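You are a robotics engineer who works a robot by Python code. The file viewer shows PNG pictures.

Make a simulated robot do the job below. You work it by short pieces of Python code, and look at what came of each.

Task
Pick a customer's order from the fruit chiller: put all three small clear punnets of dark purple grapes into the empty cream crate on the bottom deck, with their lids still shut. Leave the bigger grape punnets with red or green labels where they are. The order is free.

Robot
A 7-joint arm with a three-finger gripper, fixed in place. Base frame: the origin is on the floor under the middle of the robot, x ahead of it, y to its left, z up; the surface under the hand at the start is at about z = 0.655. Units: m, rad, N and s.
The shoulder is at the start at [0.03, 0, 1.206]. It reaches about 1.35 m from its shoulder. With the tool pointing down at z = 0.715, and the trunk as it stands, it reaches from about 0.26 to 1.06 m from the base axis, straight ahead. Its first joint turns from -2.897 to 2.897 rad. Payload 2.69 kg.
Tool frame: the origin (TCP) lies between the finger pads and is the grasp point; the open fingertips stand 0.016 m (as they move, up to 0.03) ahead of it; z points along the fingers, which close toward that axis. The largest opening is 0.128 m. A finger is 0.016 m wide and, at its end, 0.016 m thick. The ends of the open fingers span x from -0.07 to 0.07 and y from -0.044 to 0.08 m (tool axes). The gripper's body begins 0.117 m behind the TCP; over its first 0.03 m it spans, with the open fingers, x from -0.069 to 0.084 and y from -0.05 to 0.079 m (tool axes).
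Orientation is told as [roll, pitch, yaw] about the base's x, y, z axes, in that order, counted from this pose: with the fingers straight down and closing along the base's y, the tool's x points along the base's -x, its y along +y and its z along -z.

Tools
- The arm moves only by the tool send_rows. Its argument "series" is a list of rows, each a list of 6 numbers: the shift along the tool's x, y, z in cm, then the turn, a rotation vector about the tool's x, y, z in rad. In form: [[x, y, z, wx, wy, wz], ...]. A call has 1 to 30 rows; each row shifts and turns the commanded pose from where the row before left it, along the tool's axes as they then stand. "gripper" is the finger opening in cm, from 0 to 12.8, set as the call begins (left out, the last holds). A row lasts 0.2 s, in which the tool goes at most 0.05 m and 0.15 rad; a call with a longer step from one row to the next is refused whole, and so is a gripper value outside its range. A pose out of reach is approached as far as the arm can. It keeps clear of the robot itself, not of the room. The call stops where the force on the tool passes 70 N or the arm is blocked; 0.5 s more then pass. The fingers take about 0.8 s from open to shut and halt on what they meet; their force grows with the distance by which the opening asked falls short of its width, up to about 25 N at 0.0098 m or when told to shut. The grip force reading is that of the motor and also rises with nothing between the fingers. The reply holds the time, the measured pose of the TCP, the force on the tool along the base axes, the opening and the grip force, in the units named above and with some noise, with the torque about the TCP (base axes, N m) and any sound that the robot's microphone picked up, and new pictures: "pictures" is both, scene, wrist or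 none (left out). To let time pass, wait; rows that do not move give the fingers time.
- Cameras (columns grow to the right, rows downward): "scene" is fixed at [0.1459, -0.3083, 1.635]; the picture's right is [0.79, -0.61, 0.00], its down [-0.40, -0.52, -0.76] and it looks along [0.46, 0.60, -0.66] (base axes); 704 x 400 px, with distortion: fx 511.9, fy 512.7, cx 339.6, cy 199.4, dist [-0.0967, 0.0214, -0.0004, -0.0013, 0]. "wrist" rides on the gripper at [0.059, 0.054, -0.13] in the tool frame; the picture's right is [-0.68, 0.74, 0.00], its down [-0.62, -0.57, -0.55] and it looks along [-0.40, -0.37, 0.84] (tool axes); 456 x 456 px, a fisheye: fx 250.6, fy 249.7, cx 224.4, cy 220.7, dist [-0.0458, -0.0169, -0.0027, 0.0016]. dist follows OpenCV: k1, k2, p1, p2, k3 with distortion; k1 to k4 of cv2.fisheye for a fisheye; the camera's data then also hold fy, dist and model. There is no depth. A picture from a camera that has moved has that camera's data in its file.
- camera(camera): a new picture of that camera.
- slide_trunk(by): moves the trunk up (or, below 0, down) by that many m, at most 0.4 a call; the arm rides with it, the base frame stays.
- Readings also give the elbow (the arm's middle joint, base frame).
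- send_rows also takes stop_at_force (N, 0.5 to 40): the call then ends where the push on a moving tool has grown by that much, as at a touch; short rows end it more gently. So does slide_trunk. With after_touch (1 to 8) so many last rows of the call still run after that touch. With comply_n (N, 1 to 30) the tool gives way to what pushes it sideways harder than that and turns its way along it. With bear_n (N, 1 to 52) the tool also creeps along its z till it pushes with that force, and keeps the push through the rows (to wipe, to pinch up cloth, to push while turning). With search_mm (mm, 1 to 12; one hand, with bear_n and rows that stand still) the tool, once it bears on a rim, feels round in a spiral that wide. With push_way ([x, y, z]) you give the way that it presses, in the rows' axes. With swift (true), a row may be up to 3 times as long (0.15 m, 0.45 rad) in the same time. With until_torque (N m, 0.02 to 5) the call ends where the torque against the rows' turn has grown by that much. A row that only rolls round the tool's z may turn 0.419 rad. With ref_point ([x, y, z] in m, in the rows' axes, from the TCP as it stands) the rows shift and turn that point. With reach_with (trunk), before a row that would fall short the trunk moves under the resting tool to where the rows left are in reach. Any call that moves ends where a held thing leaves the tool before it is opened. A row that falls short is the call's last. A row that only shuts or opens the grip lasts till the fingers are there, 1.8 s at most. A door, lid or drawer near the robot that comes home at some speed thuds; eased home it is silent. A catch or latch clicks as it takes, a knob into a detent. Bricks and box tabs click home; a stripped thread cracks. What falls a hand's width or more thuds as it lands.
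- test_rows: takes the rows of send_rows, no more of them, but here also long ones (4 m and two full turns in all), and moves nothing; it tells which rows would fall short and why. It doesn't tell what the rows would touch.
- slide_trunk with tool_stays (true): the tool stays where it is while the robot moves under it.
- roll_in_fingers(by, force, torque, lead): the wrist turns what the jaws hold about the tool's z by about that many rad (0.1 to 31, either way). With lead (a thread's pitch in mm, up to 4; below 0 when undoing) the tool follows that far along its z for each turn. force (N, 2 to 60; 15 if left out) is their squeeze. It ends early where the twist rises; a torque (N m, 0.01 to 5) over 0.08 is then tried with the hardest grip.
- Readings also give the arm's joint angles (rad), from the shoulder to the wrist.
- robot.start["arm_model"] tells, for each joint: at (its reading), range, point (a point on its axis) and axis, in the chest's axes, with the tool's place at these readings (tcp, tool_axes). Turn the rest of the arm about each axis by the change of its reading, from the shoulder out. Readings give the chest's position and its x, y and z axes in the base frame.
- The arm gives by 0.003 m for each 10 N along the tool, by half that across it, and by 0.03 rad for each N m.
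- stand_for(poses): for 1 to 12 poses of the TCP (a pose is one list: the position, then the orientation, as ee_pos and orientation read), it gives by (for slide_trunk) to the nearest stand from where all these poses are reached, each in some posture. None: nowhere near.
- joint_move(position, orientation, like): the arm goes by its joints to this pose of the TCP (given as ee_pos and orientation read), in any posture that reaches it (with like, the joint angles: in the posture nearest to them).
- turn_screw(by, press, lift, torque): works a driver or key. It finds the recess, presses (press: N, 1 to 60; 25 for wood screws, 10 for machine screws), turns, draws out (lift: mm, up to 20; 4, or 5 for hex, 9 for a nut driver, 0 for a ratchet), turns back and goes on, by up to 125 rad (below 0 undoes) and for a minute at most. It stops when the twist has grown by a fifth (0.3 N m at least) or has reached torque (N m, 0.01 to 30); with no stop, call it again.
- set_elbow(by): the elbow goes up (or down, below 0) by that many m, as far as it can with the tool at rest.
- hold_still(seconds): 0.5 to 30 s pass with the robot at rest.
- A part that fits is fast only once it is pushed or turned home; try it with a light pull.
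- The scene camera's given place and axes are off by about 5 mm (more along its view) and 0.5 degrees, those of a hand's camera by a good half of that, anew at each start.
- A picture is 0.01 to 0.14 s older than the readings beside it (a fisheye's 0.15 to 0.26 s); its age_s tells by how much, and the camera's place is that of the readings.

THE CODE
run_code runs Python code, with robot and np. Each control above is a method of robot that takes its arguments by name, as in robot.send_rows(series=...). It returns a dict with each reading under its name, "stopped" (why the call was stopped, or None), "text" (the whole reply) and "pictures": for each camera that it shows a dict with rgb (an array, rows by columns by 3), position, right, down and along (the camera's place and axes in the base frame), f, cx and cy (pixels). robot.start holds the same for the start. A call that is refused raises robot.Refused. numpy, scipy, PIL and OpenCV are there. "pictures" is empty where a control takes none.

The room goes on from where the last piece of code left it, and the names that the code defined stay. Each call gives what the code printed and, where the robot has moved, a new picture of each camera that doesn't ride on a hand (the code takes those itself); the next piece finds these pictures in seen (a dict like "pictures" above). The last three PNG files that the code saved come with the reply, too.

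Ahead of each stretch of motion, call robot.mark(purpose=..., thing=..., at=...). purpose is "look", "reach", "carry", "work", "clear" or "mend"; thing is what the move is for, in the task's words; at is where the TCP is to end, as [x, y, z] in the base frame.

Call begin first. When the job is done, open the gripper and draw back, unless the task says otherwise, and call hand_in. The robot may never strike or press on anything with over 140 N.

Request:
begin()

```text
The code runs in /workdir/runs/start0.
time: 0.0
ee_pos: [0.3683, 0.5132, 1.1638]
orientation: [-0.001, -0.001, 0.0]
ft_force: [-0.1, -0.5, 1.0]
wrist_torque: [0.02, 0.02, 0.0]
opening: 0.1281
grip_force: 0.1
joint angles: [-0.99, -0.031, 0.565, 1.641, 0.0, 0.967, 0.99]
elbow: [0.1249, 0.1425, 1.6956]
trunk travel left (down, up): [-0.153, 0.197]
chest position: [-0.0005, 0.0008, 1.2063]
chest axes: [[1.0, 0.0, 0.0], [0.0, 1.0, -0.0001], [0.0, 0.0001, 1.0]]
at 0 s; pictures: scene
```

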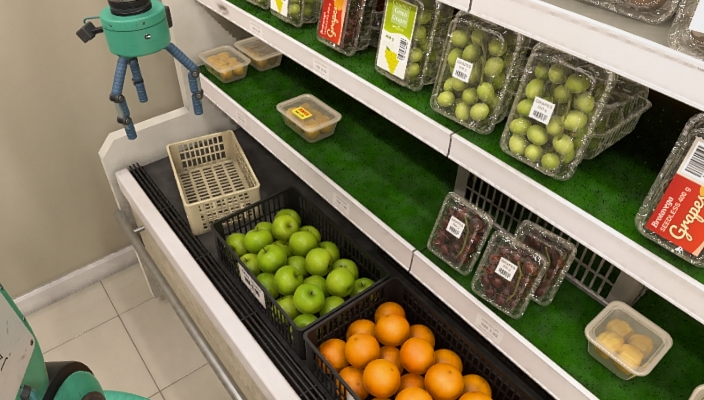

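```python
from PIL import Image
import cv2
print({k:v for k,v in robot.start.items() if k not in('pictures',)})
s=robot.camera(camera='scene'); 
p=s['pictures']['scene']
print({k:v for k,v in p.items() if k!='rgb'})
S0=p
Image.fromarray(p['rgb']).resize((1408,800),Image.LANCZOS).save('s0.png')
Image.fromarray(p['rgb'][170:340,400:620]).resize((1320,1020),Image.BICUBIC).save('s0c.png')
w=robot.camera(camera='wrist')['pictures']['wrist']
W0=w
print({k:v for k,v in w.items() if k!='rgb'})
Image.fromarray(w['rgb']).resize((912,912),Image.LANCZOS).save('w0.png')
```

```text
{'stopped': None, 'text': 'time: 0.0\nee_pos: [0.3683, 0.5132, 1.1638]\norientation: [-0.001, -0.001, 0.0]\nft_force: [-0.1, -0.5, 1.0]\nwrist_torque: [0.02, 0.02, 0.0]\nopening: 0.1281\ngrip_force: 0.1\njoint angles: [-0.99, -0.031, 0.565, 1.641, 0.0, 0.967, 0.99]\nelbow: [0.1249, 0.1425, 1.6956]\ntrunk travel left (down, up): [-0.153, 0.197]\nchest position: [-0.0005, 0.0008, 1.2063]\nchest axes: [[1.0, 0.0, 0.0], [0.0, 1.0, -0.0001], [0.0, 0.0001, 1.0]]', 'time': 0.0, 'ee_pos': [0.3683, 0.5132, 1.1638], 'orientation': [-0.001, -0.001, 0.0], 'ft_force': [-0.1, -0.5, 1.0], 'wrist_torque': [0.02, 0.02, 0.0], 'opening': 0.1281, 'grip_force': 0.1, 'joint angles': [-0.99, -0.031, 0.565, 1.641, 0.0, 0.967, 0.99], 'elbow': [0.1249, 0.1425, 1.6956], 'trunk travel left (down, up)': [-0.153, 0.197], 'chest position': [-0.0005, 0.0008, 1.2063], 'chest axes': [[1.0, 0.0, 0.0], [0.0, 1.0, -0.0001], [0.0, 0.0001, 1.0]], 'arm_model': {'at': [-0.98943, -0.03194, 0.56601, 1.64043, 0.0, 0.96691, 0.98925], 'range': [[-2.86234, 2.86234], [-1.46608, 2.05949], [-0.45379, 1.65806], [0.03491, 2.56563], [-2.86234, 2.86234], [-2.00713, 2.00713], [-3.00197, 3.00197]], 'point': [[0.03, -0.0001, -0.1777], [0.0299, -0.0001, 0.0003],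 [0.0251, -0.0075, 0.2757], [0.1234, 0.1421, 0.49], [0.2111, 0.2755, 0.4347], [0.3675, 0.5135, 0.2382], [0.3675, 0.5135, 0.1682]], 'axis': [[0.0, 0.0001, -1.0], [-0.8357, 0.5492, 0.0], [-0.8357, 0.5492, 0.0], [-0.8357, 0.5492, 0.0], [0.4521, 0.688, -0.5677], [-0.8357, 0.5492, 0.0], [0.0001, 0.0001, -1.0]], 'slides': [False, False, False, False, False, False, False], 'tcp': [0.3675, 0.5135, -0.0418], 'tool_axes': [[-1.0, -0.0001, -0.0001], [-0.0001, 1.0, 0.0001], [0.0001, 0.0001, -1.0]]}}
{'position': array([ 0.1459, -0.3083,  1.635 ]), 'right': array([ 0.7893, -0.614 ,  0.    ]), 'down': array([-0.4026, -0.5175, -0.755 ]), 'along': array([ 0.4636,  0.5959, -0.6557]), 'f': 511.9, 'cx': 339.6, 'cy': 199.4, 'fy': 512.7, 'dist': array([-0.0967,  0.0214, -0.0004, -0.0013,  0.    ]), 'model': 'radial', 'age_s': 0.122}
{'position': array([0.3089, 0.5689, 1.2931]), 'right': array([ 0.6764,  0.7365, -0.0018]), 'down': array([ 0.6166, -0.565 ,  0.5482]), 'along': array([ 0.4028, -0.372 , -0.8363]), 'f': 250.6, 'cx': 224.4, 'cy': 220.7, 'fy': 249.7, 'dist': array([-0.0458, -0.0169, -0.0027,  0.0016]), 'model': 'fisheye', 'age_s': 0.219}
at 0 s; pictures: s0.png, s0c.png, w0.png
```

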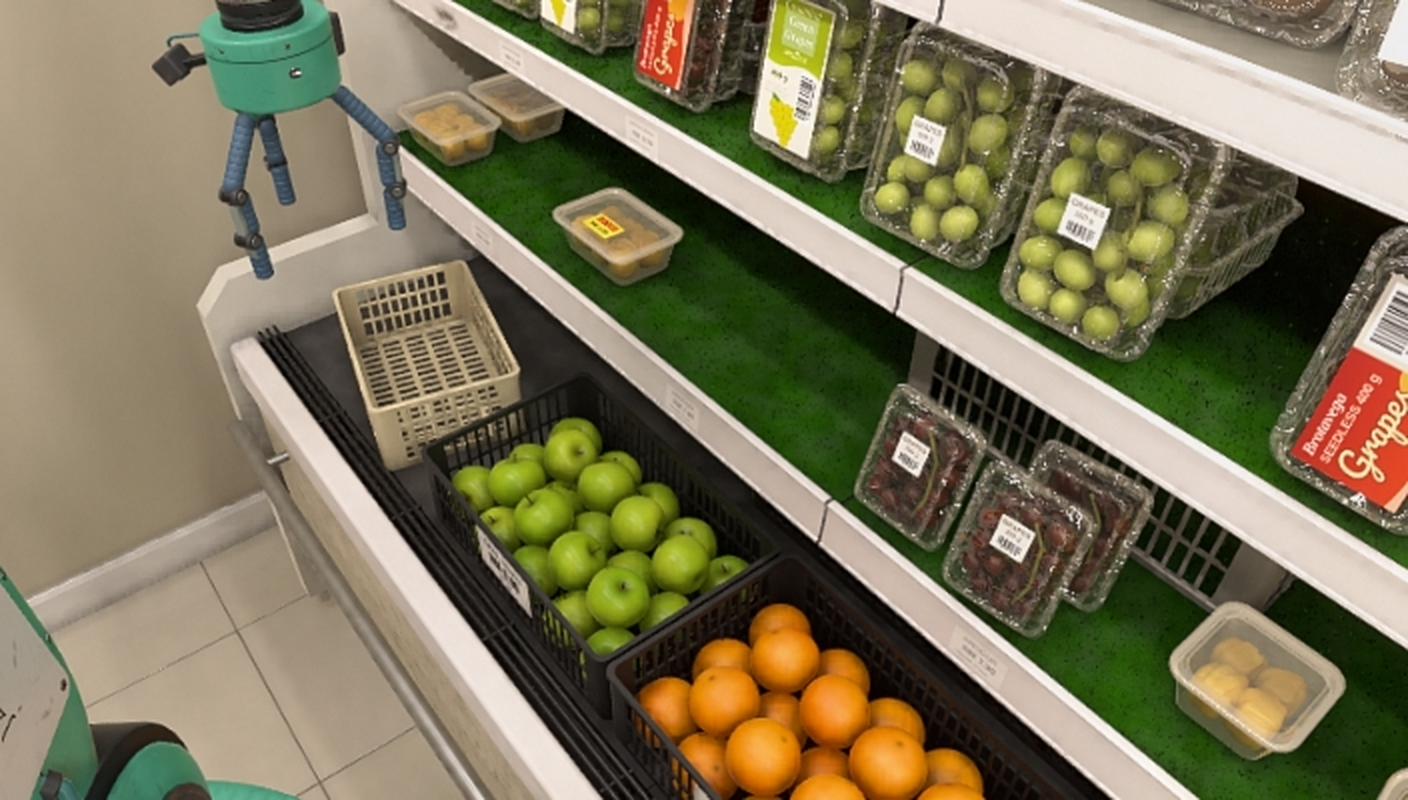

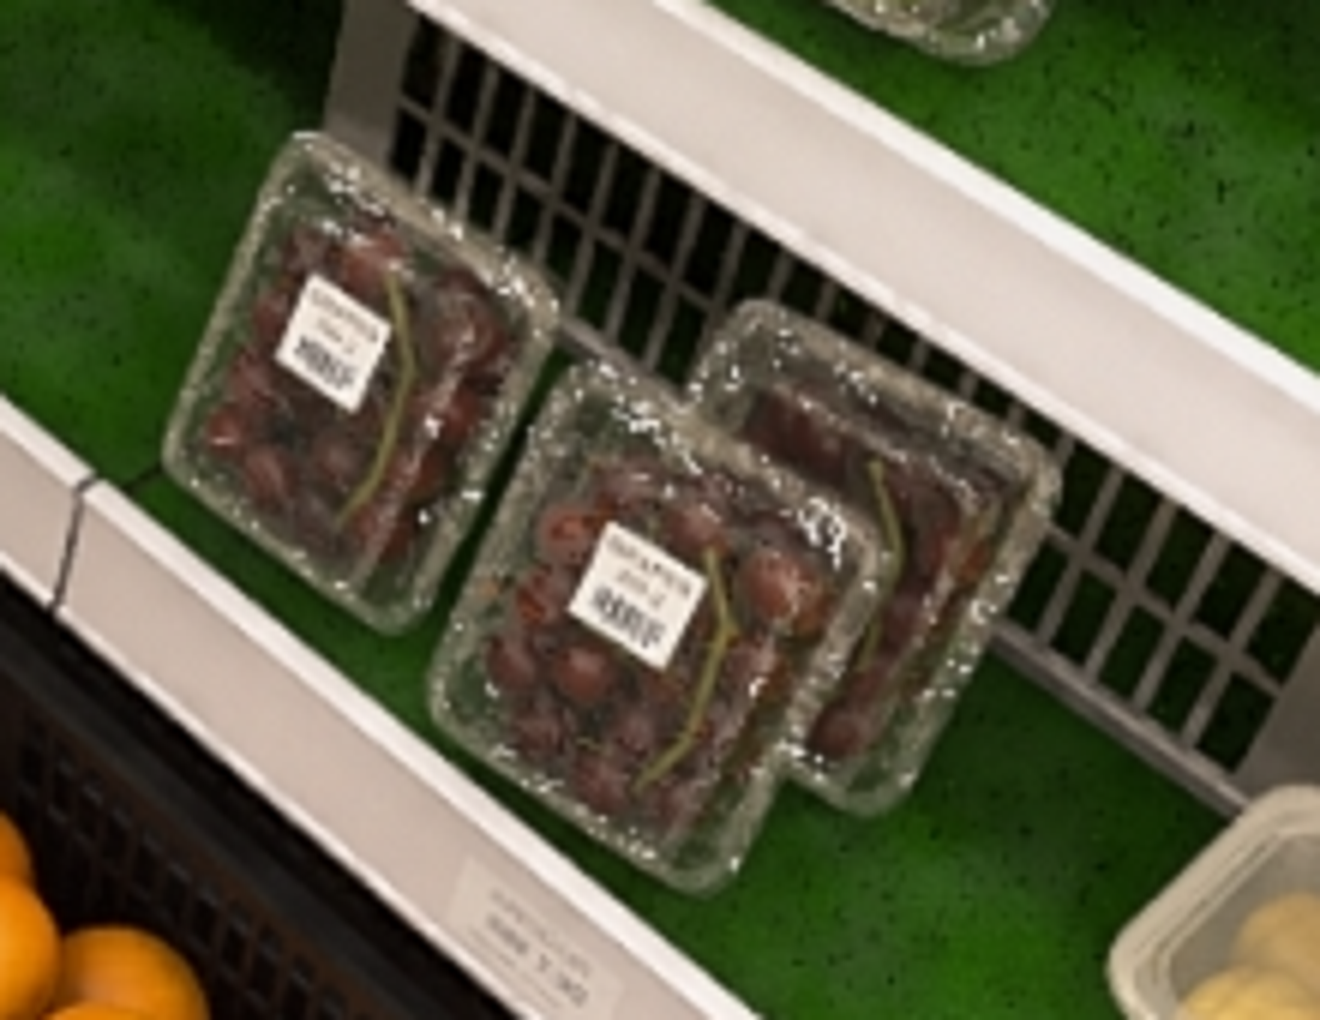

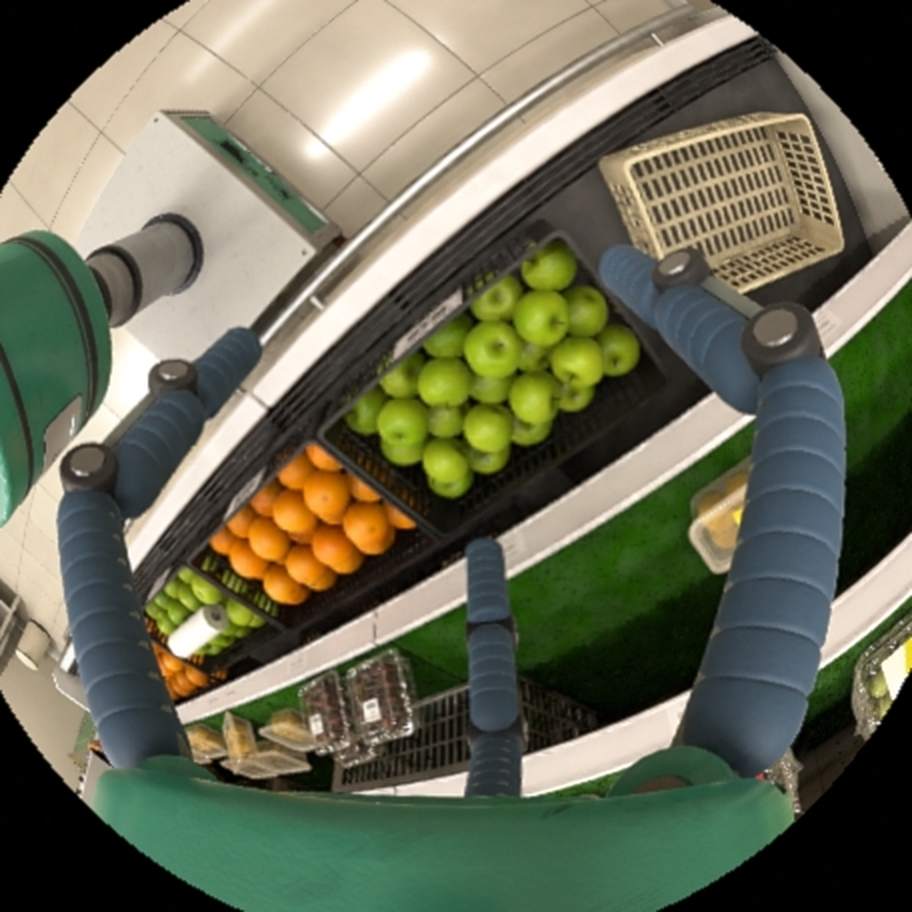

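```python
from scipy.spatial.transform import Rotation as Rot
from scipy.optimize import least_squares
from PIL import ImageDraw
np.set_printoptions(precision=4,suppress=True,linewidth=150)
def Kmat(c): return np.array([[c['f'],0,c['cx']],[0,c['fy'],c['cy']],[0,0,1.]])
def Rc(c): return np.array([c['right'],c['down'],c['along']]).T
def ray(c,uv):
    pt=np.array(uv,float).reshape(1,1,2)
    if c['model']=='fisheye': n=cv2.fisheye.undistortPoints(pt,Kmat(c),np.array(c['dist'],float).reshape(4,1))[0,0]
    else: n=cv2.undistortPoints(pt,Kmat(c),np.array(c['dist'],float))[0,0]
    d=Rc(c)@np.array([n[0],n[1],1.]); return d/np.linalg.norm(d)
def proj(c,P):
    P=np.atleast_2d(np.array(P,float)); q=(P-c['position'])@Rc(c)
    if c['model']=='fisheye':
        r=np.hypot(q[:,0],q[:,1]); th=np.arctan2(r,q[:,2]); k=c['dist']
        td=th*(1+k[0]*th**2+k[1]*th**4+k[2]*th**6+k[3]*th**8)
        return np.c_[c['f']*td*q[:,0]/np.maximum(r,1e-9)+c['cx'],c['fy']*td*q[:,1]/np.maximum(r,1e-9)+c['cy']]
    return cv2.projectPoints(q,np.zeros(3),np.zeros(3),Kmat(c),np.array(c['dist'],float))[0][:,0]
def tri(*obs):
    A=np.zeros((3,3));b=np.zeros(3)
    for c,uv in obs:
        d=ray(c,uv);M=np.eye(3)-np.outer(d,d);A+=M;b+=M@c['position']
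    P=np.linalg.solve(A,b)
    return P,[round(float(np.linalg.norm(proj(c,P)[0]-uv)),2) for c,uv in obs]
def onplane(c,uv,ax,val):
    d=ray(c,uv);return c['position']+d*(val-c['position'][ax])/d[ax]
def crop(c,x0,y0,x1,y1,k,name,pts=None,lines=None,step=10,gamma=1.0):
    a=c['rgb'][y0:y1,x0:x1]
    if gamma!=1: a=(255*(a/255.)**gamma).astype(np.uint8)
    im=Image.fromarray(a).resize(((x1-x0)*k,(y1-y0)*k),Image.BICUBIC);d=ImageDraw.Draw(im)
    f=lambda u,v:((u-x0+.5)*k,(v-y0+.5)*k)
    for u in range(-(-x0//step)*step,x1,step):
        X=f(u,0)[0];d.line([X,0,X,8],fill='yellow');d.text((X+2,8),str(u),fill='yellow')
        for v in range(-(-y0//step)*step,y1,step):
            X,Y=f(u,v);d.ellipse([X-1,Y-1,X+1,Y+1],fill='cyan')
    for v in range(-(-y0//step)*step,y1,step):
        Y=f(0,v)[1];d.line([0,Y,8,Y],fill='yellow');d.text((10,Y-5),str(v),fill='yellow')
    if pts is not None:
        for u,v in proj(c,pts):
            X,Y=f(u,v);d.ellipse([X-3,Y-3,X+3,Y+3],outline='magenta')
    if lines is not None:
        for L in lines:
            col='magenta'
            if isinstance(L,tuple): L,col=L
            L=np.array(L);Q=np.concatenate([np.linspace(L[i],L[i+1],8) for i in range(len(L)-1)])
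            d.line([f(u,v) for u,v in proj(c,Q)],fill=col)
    im.save(name)
def avg(cam,n=6):
    L=[robot.camera(camera=cam)['pictures'][cam] for _ in range(n)]
    c=dict(L[-1]);c['rgb']=np.mean([l['rgb'].astype(float) for l in L],0).round().astype(np.uint8)
    for k in('position','right','down','along'): c[k]=np.mean([l[k] for l in L],0)
    return c
crop(W0,130,290,250,410,9,'a.png',gamma=.8)
crop(W0,285,40,440,180,8,'b.png')
crop(S0,150,115,290,245,8,'c.png')
```

```text
at 0 s; pictures: a.png, b.png, c.png
```

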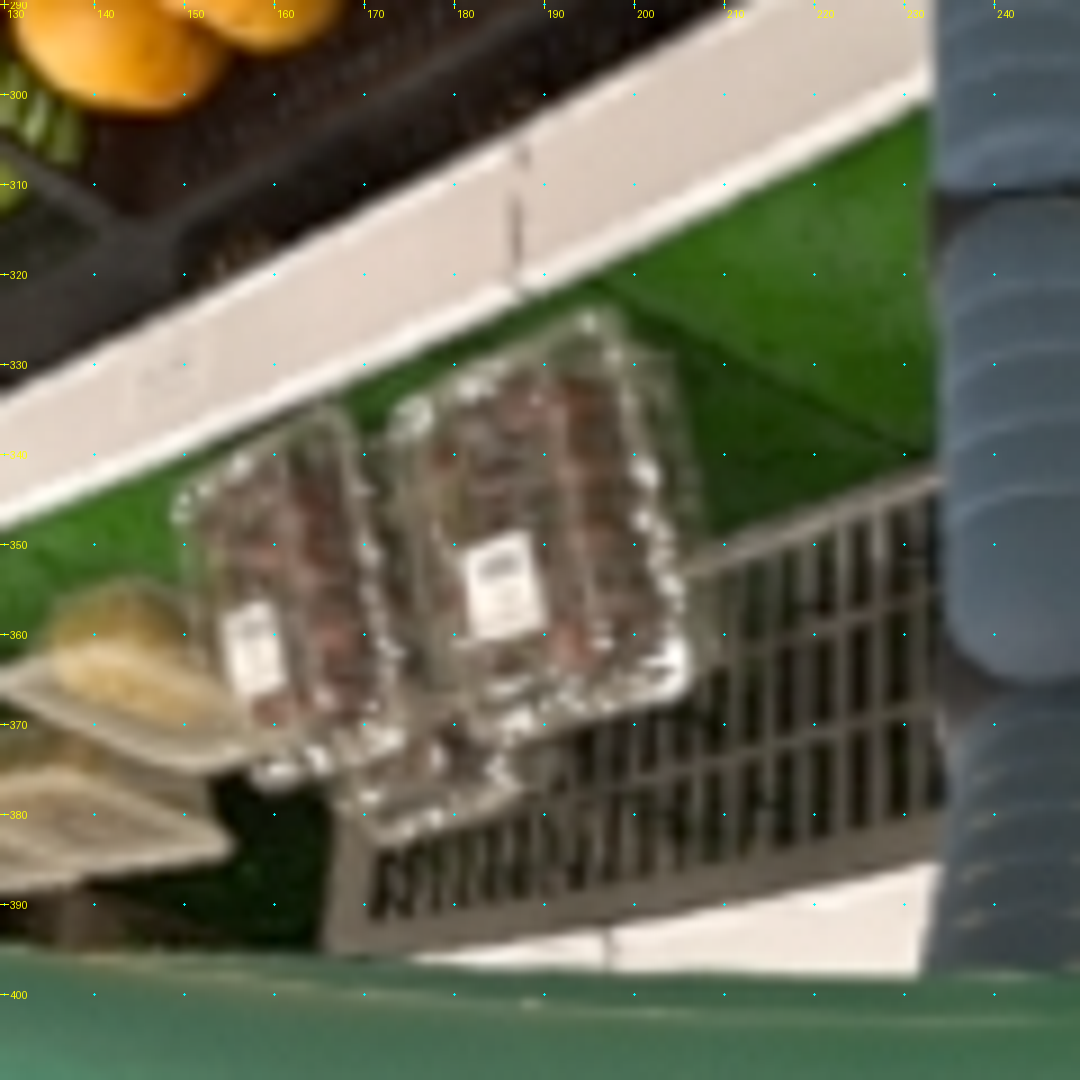

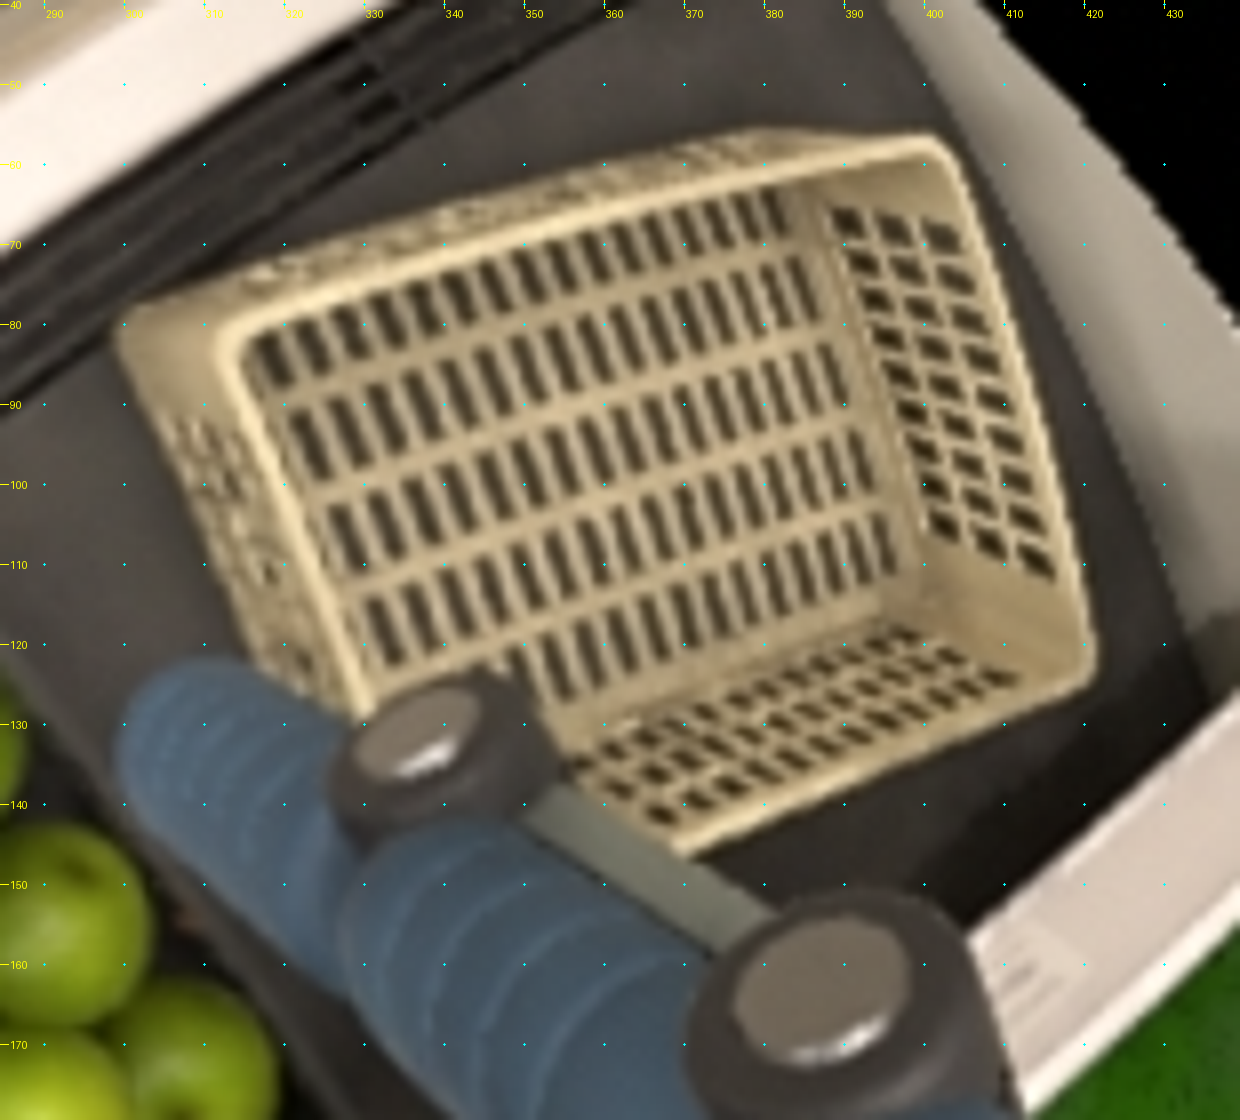

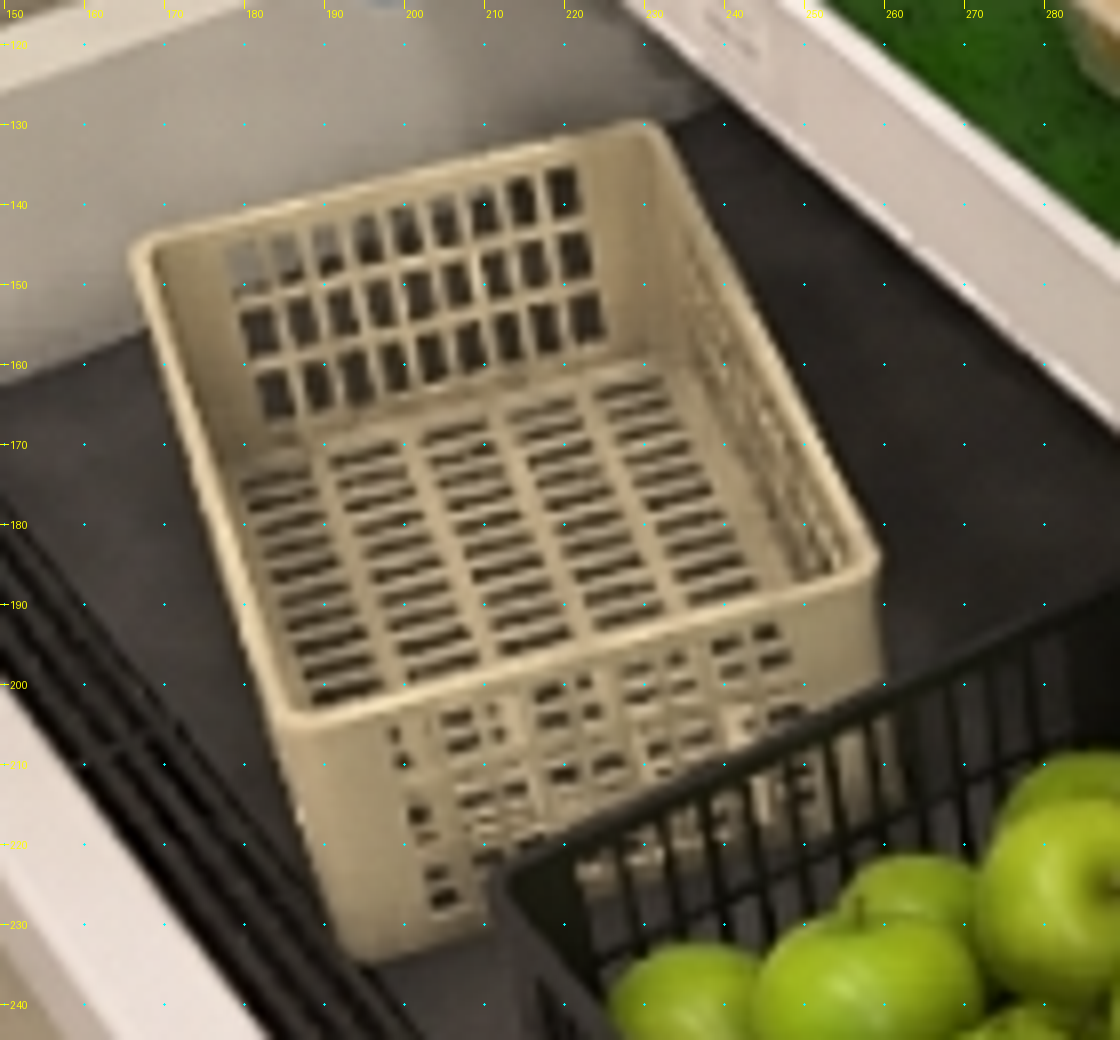

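```python
S0=avg('scene',8);W0=avg('wrist',8)
crop(S0,400,175,520,295,9,'a.png',gamma=.75)
crop(S0,460,205,590,330,9,'b.png',gamma=.75)
crop(S0,390,110,560,290,6,'c.png',gamma=.75)
for n,a,b in [('crate rim FL far',(166.5,145.5),(402.5,57)),('rim far back',(231.5,130),(421,124)),('rim near front',(185,204.5),(312,81)),('bottom near front',(193,234.5),(299,80.5)),('seam top',(414.5,250),(187.5,322.5)),('seam bot',(408.5,271),(187,304)),('seam2 bot',(448,156),(197,392.5))]:
    print(n,*tri((S0,a),(W0,b)))
```

```text
crate rim FL far [0.5075 1.0113 0.7525] [0.39, 0.44]
rim far back [0.7005 0.9536 0.7579] [0.54, 0.59]
rim near front [0.4302 0.7108 0.7654] [1.26, 1.47]
bottom near front [0.432  0.7114 0.656 ] [0.66, 0.68]
seam top [0.6553 0.1236 0.9369] [2.76, 1.94]
seam bot [0.6465 0.125  0.8809] [3.52, 2.47]
seam2 bot [0.7062 0.1217 1.1284] [4.21, 2.7]
at 0 s; pictures: a.png, b.png, c.png
```

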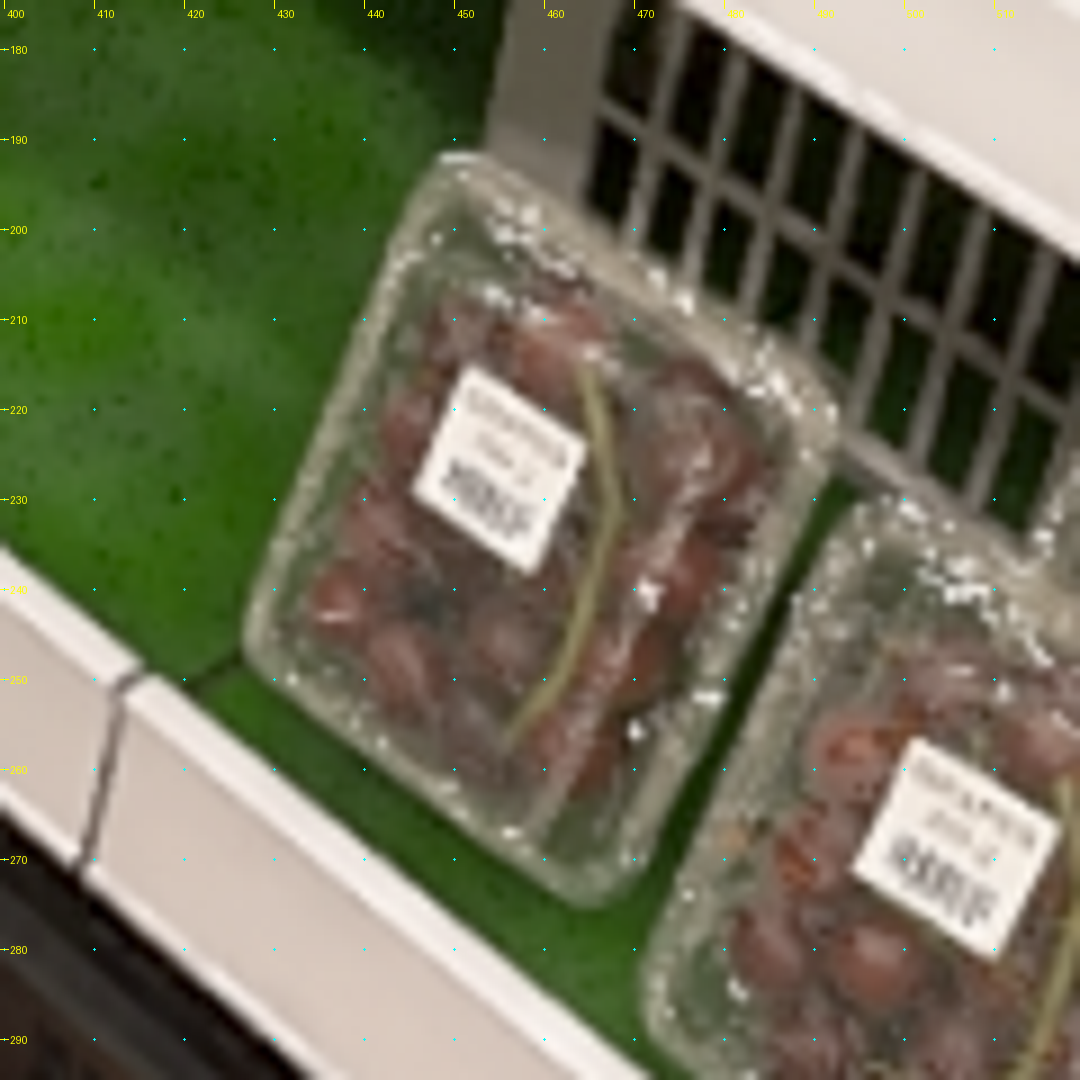

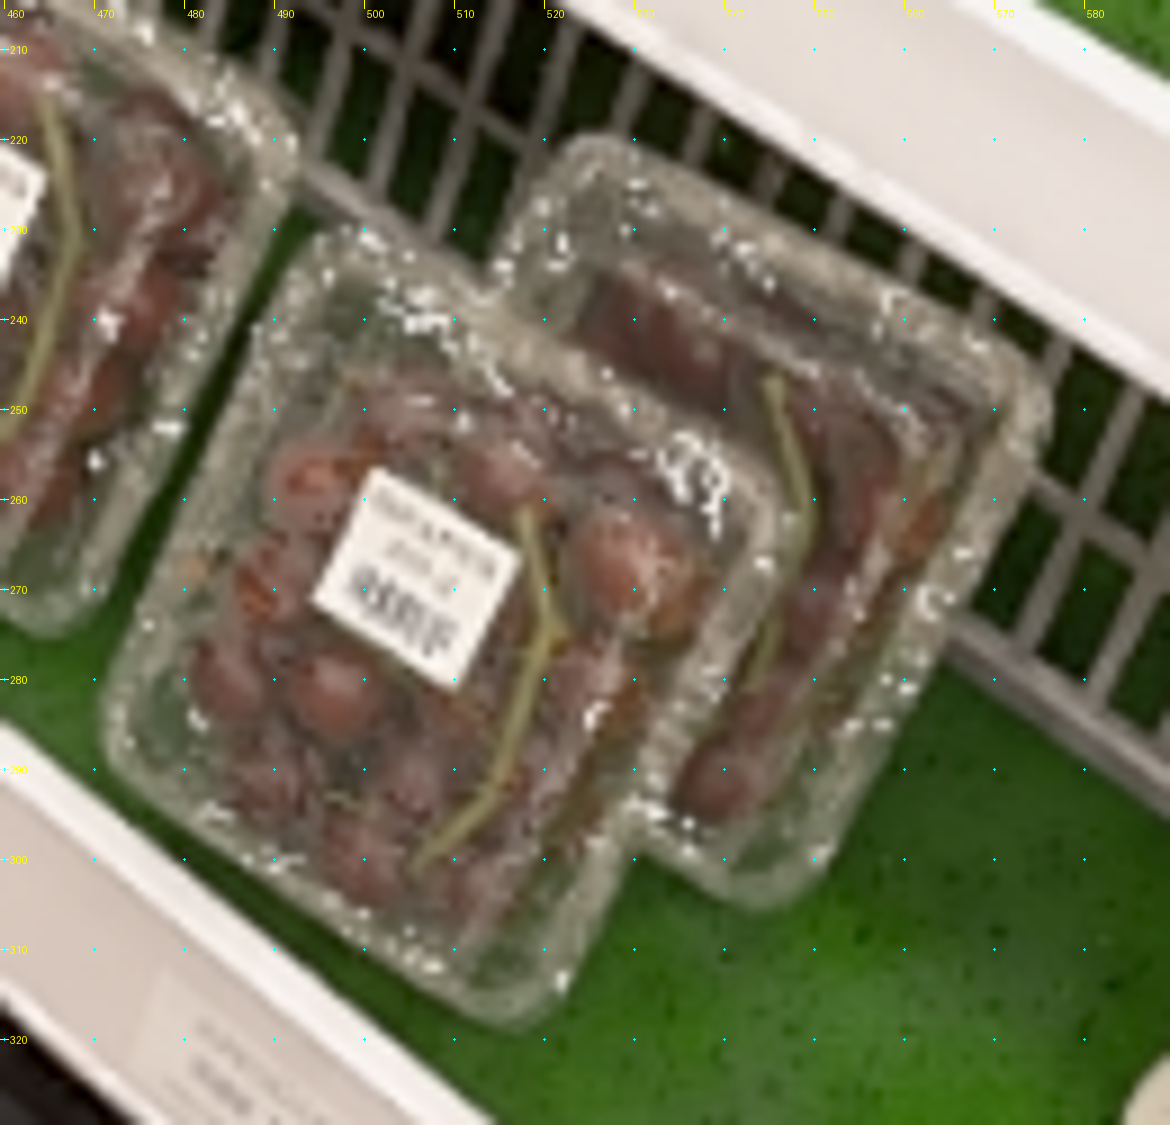

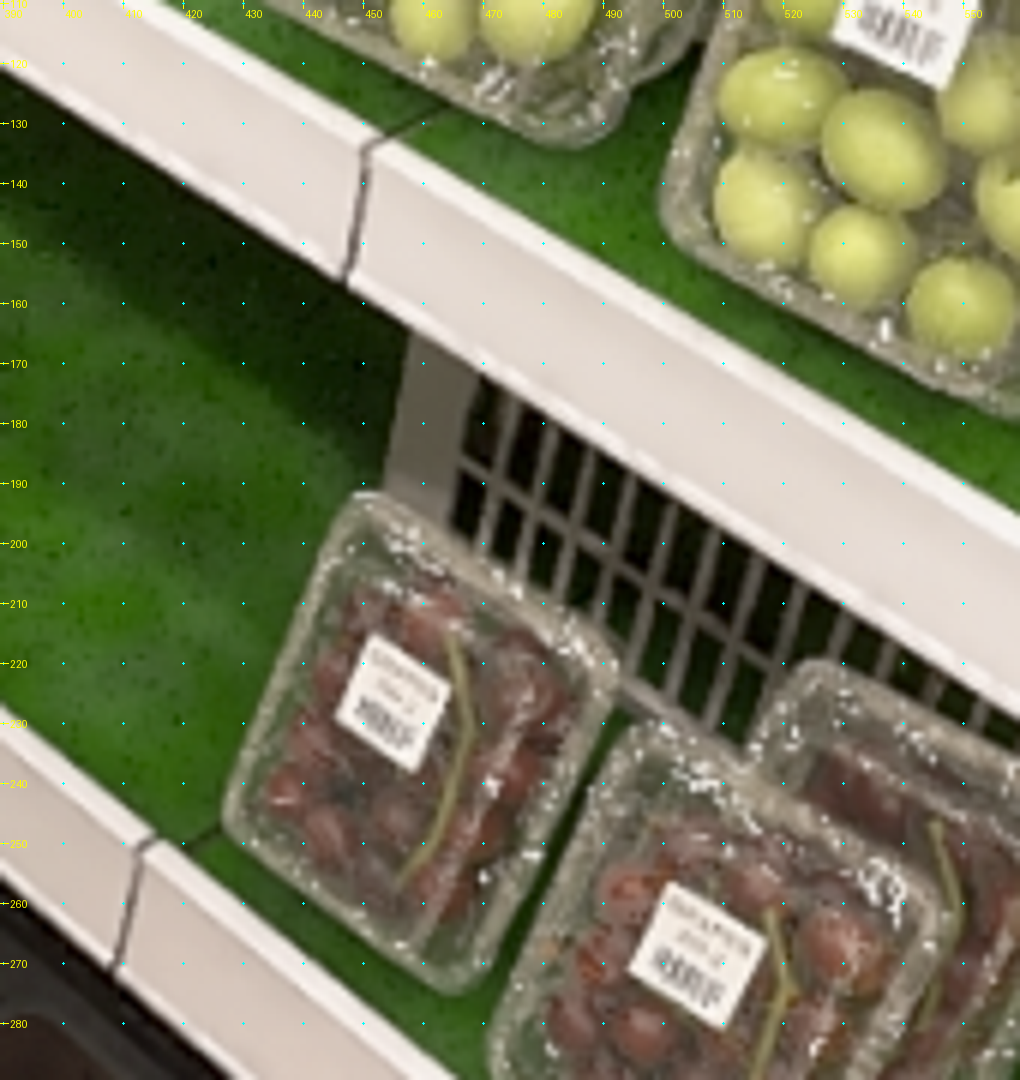

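```python
M0={'A_lTL':((451.5,215),(190,358.5)),'A_lTR':((464.7,223.5),(182,361)),'A_lBR':((458.5,238.3),(181,351)),'A_lBL':((445.3,229),(188,348.5)),
'B_lTL':((501,256.3),(161.5,365.5)),'B_lTR':((517.5,266.3),(156,367.5)),'B_lBR':((510,281.3),(154,358.5)),'B_lBL':((494.2,271),(159.5,356.3)),
'A_TL':((448.5,189.5),(207,366.5)),'A_TR':((495,218.5),(181,373)),'A_BR':((466.5,278.5),(172.5,334.5)),'A_BL':((425,247.5),(197.5,323)),
'B_TL':((495,227),(174.5,373)),'B_TR':((549.5,258.5),(157,378)),'B_BR':((518,322),(148,344)),'B_BL':((468.5,289),(167.5,333.5)),
'C_TL':((522.5,217),(187.5,378)),'C_TR':((579,246),(169,384)),
'seam2top':((452,131),(197.5,397))}
for n,(a,b) in M0.items(): print(n,*tri((S0,a),(W0,b)))
crop(W0,130,290,310,410,7,'a.png',gamma=.7)
crop(S0,50,0,230,150,7,'b.png')
```

```text
A_lTL [0.7024 0.0904 1.021 ] [3.64, 2.35]
A_lTR [0.7015 0.0596 1.0227] [4.35, 2.68]
A_lBR [0.6935 0.0602 0.9923] [3.74, 2.33]
A_lBL [0.6923 0.0906 0.993 ] [3.4, 2.22]
B_lTL [ 0.6938 -0.0275  1.0205] [3.82, 2.06]
B_lTR [ 0.6959 -0.0588  1.0214] [4.3, 2.21]
B_lBR [ 0.6849 -0.0598  0.9932] [4.49, 2.34]
B_lBL [ 0.6834 -0.0286  0.9923] [4.05, 2.21]
A_TL [0.7296 0.1259 1.0438] [2.72, 1.8]
A_TR [0.731  0.0223 1.044 ] [4.87, 2.76]
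A_BR [0.6855 0.0204 0.9266] [3.83, 2.29]
A_BL [0.6875 0.1253 0.922 ] [2.38, 1.65]
B_TL [0.7164 0.0096 1.0449] [3.76, 2.11]
B_TR [ 0.7259 -0.091   1.0447] [5.38, 2.57]
B_BR [ 0.6771 -0.0996  0.9316] [4.75, 2.39]
B_BL [0.6762 0.005  0.9209] [3.03, 1.78]
C_TL [ 0.7756 -0.003   1.0409] [4.48, 2.4]
C_TR [ 0.785  -0.1064  1.0455] [5.92, 2.72]
seam2top [0.7115 0.1294 1.1549] [13.38, 8.46]
at 0 s; pictures: a.png, b.png
```

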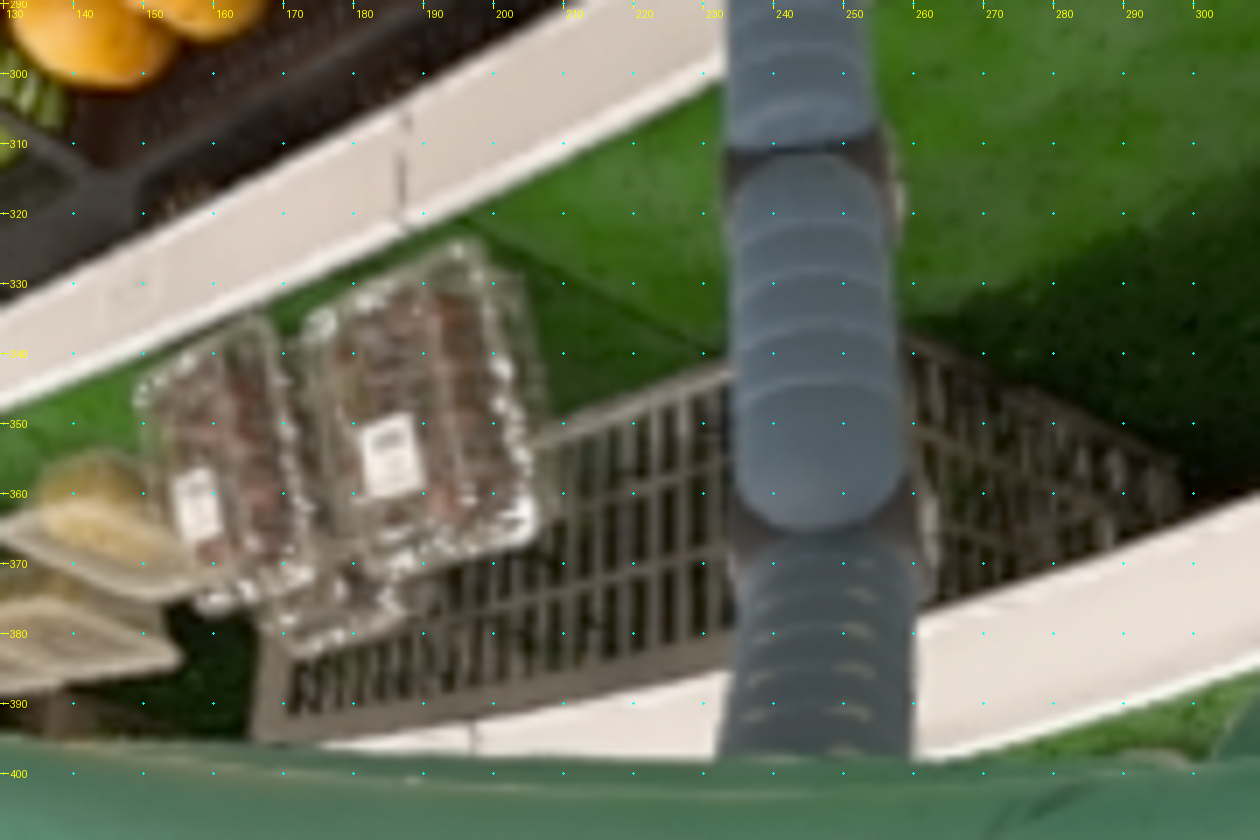

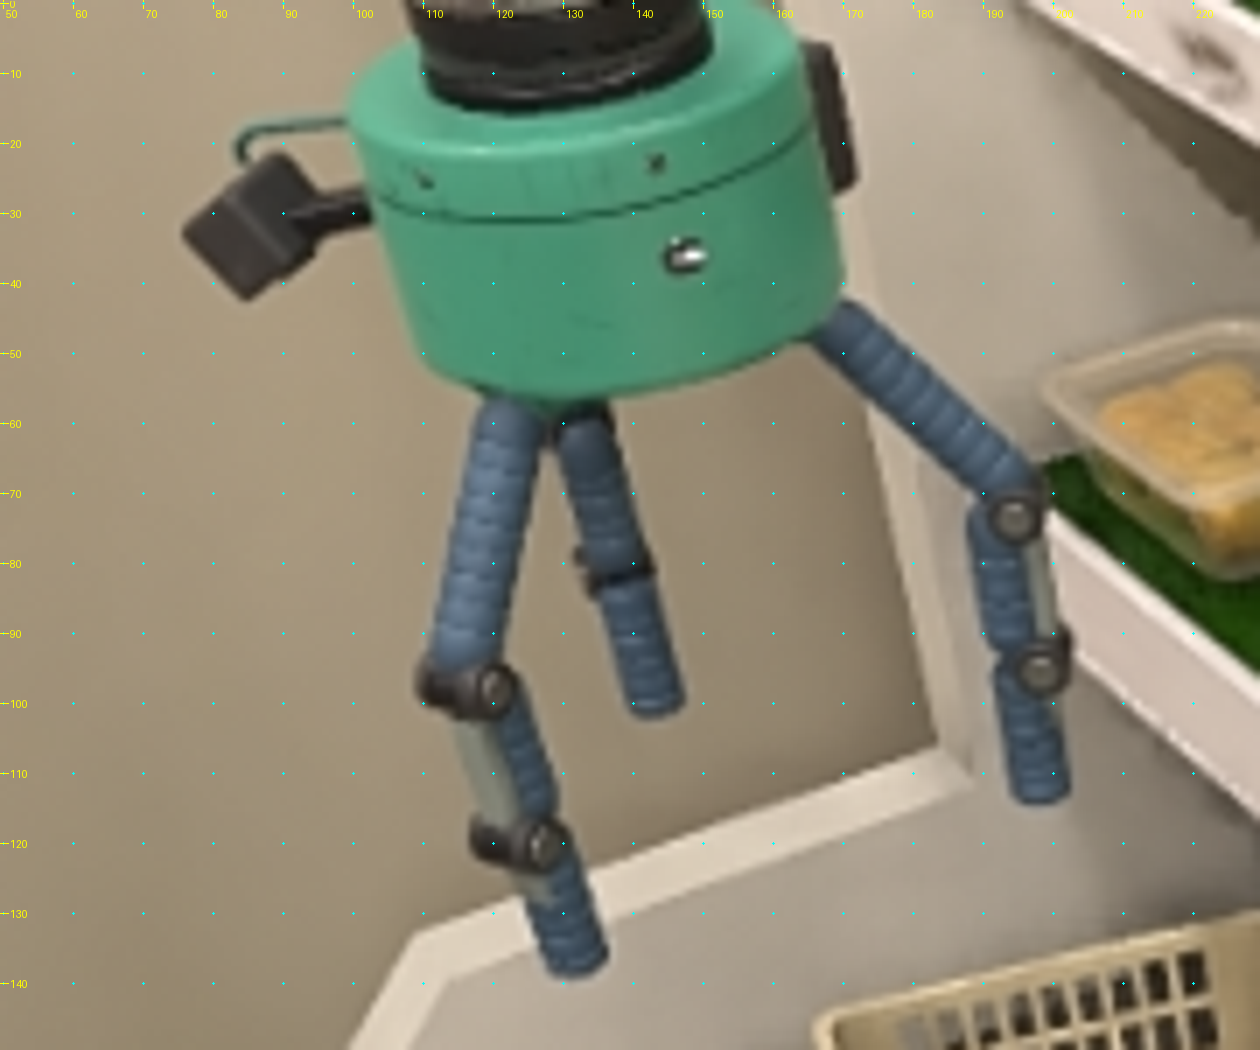

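```python
def rrect(w,l,r,n=6):
    P=[]
    for i,(sx,sy) in enumerate([(1,1),(-1,1),(-1,-1),(1,-1)]):
        for a in np.linspace(i*np.pi/2,(i+1)*np.pi/2,n): P.append([sx*(w/2-r)+r*np.cos(a),sy*(l/2-r)+r*np.sin(a)])
    P.append(P[0]);return np.array(P)
def pframe(lean,yaw):
    # columns: u (to robot's right), v (up the long axis), n (lid normal)
    u=np.array([0,-1.,0]);v=np.array([np.sin(lean),0,np.cos(lean)]);n=np.cross(u,v)
    return Rot.from_euler('z',yaw).as_matrix()@np.c_[u,v,n]
def loop(c,F,w,l,r,h):
    Q=rrect(w,l,r);return np.array(c)+np.c_[Q,np.full(len(Q),h)]@F.T
def sdist(poly,pts):
    h=cv2.convexHull(poly.astype(np.float32),returnPoints=False)[:,0];H=poly[h];out=[]
    A=H;B=np.roll(H,-1,0);E=B-A;N=np.c_[E[:,1],-E[:,0]];N/=np.linalg.norm(N,axis=1)[:,None]+1e-12
    if np.mean(np.sum((H.mean(0)-A)*N,1))>0:N=-N
    return np.array([np.max(np.sum((p-A)*N,1)) for p in pts])
cv=lambda L,x0,y0,k:np.array(L)/k+[x0-.5,y0-.5]
oA=cv([(455,150),(415,190),(385,255),(345,360),(300,470),(262,570),(242,635),(262,680),(350,748),(450,820),(540,885),(590,907),(640,875),(680,790),(740,680),(800,540),(838,430),(815,378),(740,320),(640,252),(540,188)],400,175,9)
oB=cv([(345,228),(295,258),(250,335),(195,470),(140,600),(102,715),(125,778),(230,860),(350,940),(450,1008),(510,1030),(562,1000),(610,910),(780,520),(745,455),(640,385),(440,265)],460,205,9)
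oC=cv([(600,135),(545,175),(505,240),(700,175),(800,230),(900,285),(1000,340),(1050,410),(1025,490),(970,590),(900,735),(840,840),(765,908),(700,885)],460,205,9)
def res(p):
    w,l,r=p[:3];o=[]
    for i,O in enumerate([oA,oB,oC]):
        x,y,le,ya=p[3+4*i:7+4*i];F=pframe(le,ya);c=[x,y,0.924+l/2*np.cos(le)]
        P=np.r_[loop(c,F,w,l,r,.0015),loop(c,F,w,l,r,-.0015)]
        o+=list(sdist(proj(S0,P),O))+[(le-.345)*20,ya*5]
    return o
f=least_squares(res,[.1,.125,.012,.708,.073,.34,0,.70,-.045,.34,0,.76,-.055,.34,0],x_scale=.01,diff_step=None)
print(f.x,np.std(f.fun))
p=f.x;L=[]
for i in range(3):
    x,y,le,ya=p[3+4*i:7+4*i];F=pframe(le,ya);c=[x,y,0.924+p[1]/2*np.cos(le)]
    L+=[loop(c,F,*p[:3],0),(loop(c,F,.075,.10,.008,.019),'cyan'),(loop(c,F,.075,.10,.008,-.034),'yellow')]
crop(S0,415,180,590,330,7,'a.png',lines=L,gamma=.75,step=50)
crop(W0,130,300,230,400,10,'b.png',lines=L,gamma=.75,step=50)
```

```text
[ 0.1048  0.1294  0.0163  0.7163  0.0763  0.3363  0.0371  0.7082 -0.0414  0.3198  0.089   0.7685 -0.0556  0.3186  0.1223] 0.351708889044937
at 0 s; pictures: a.png, b.png
```

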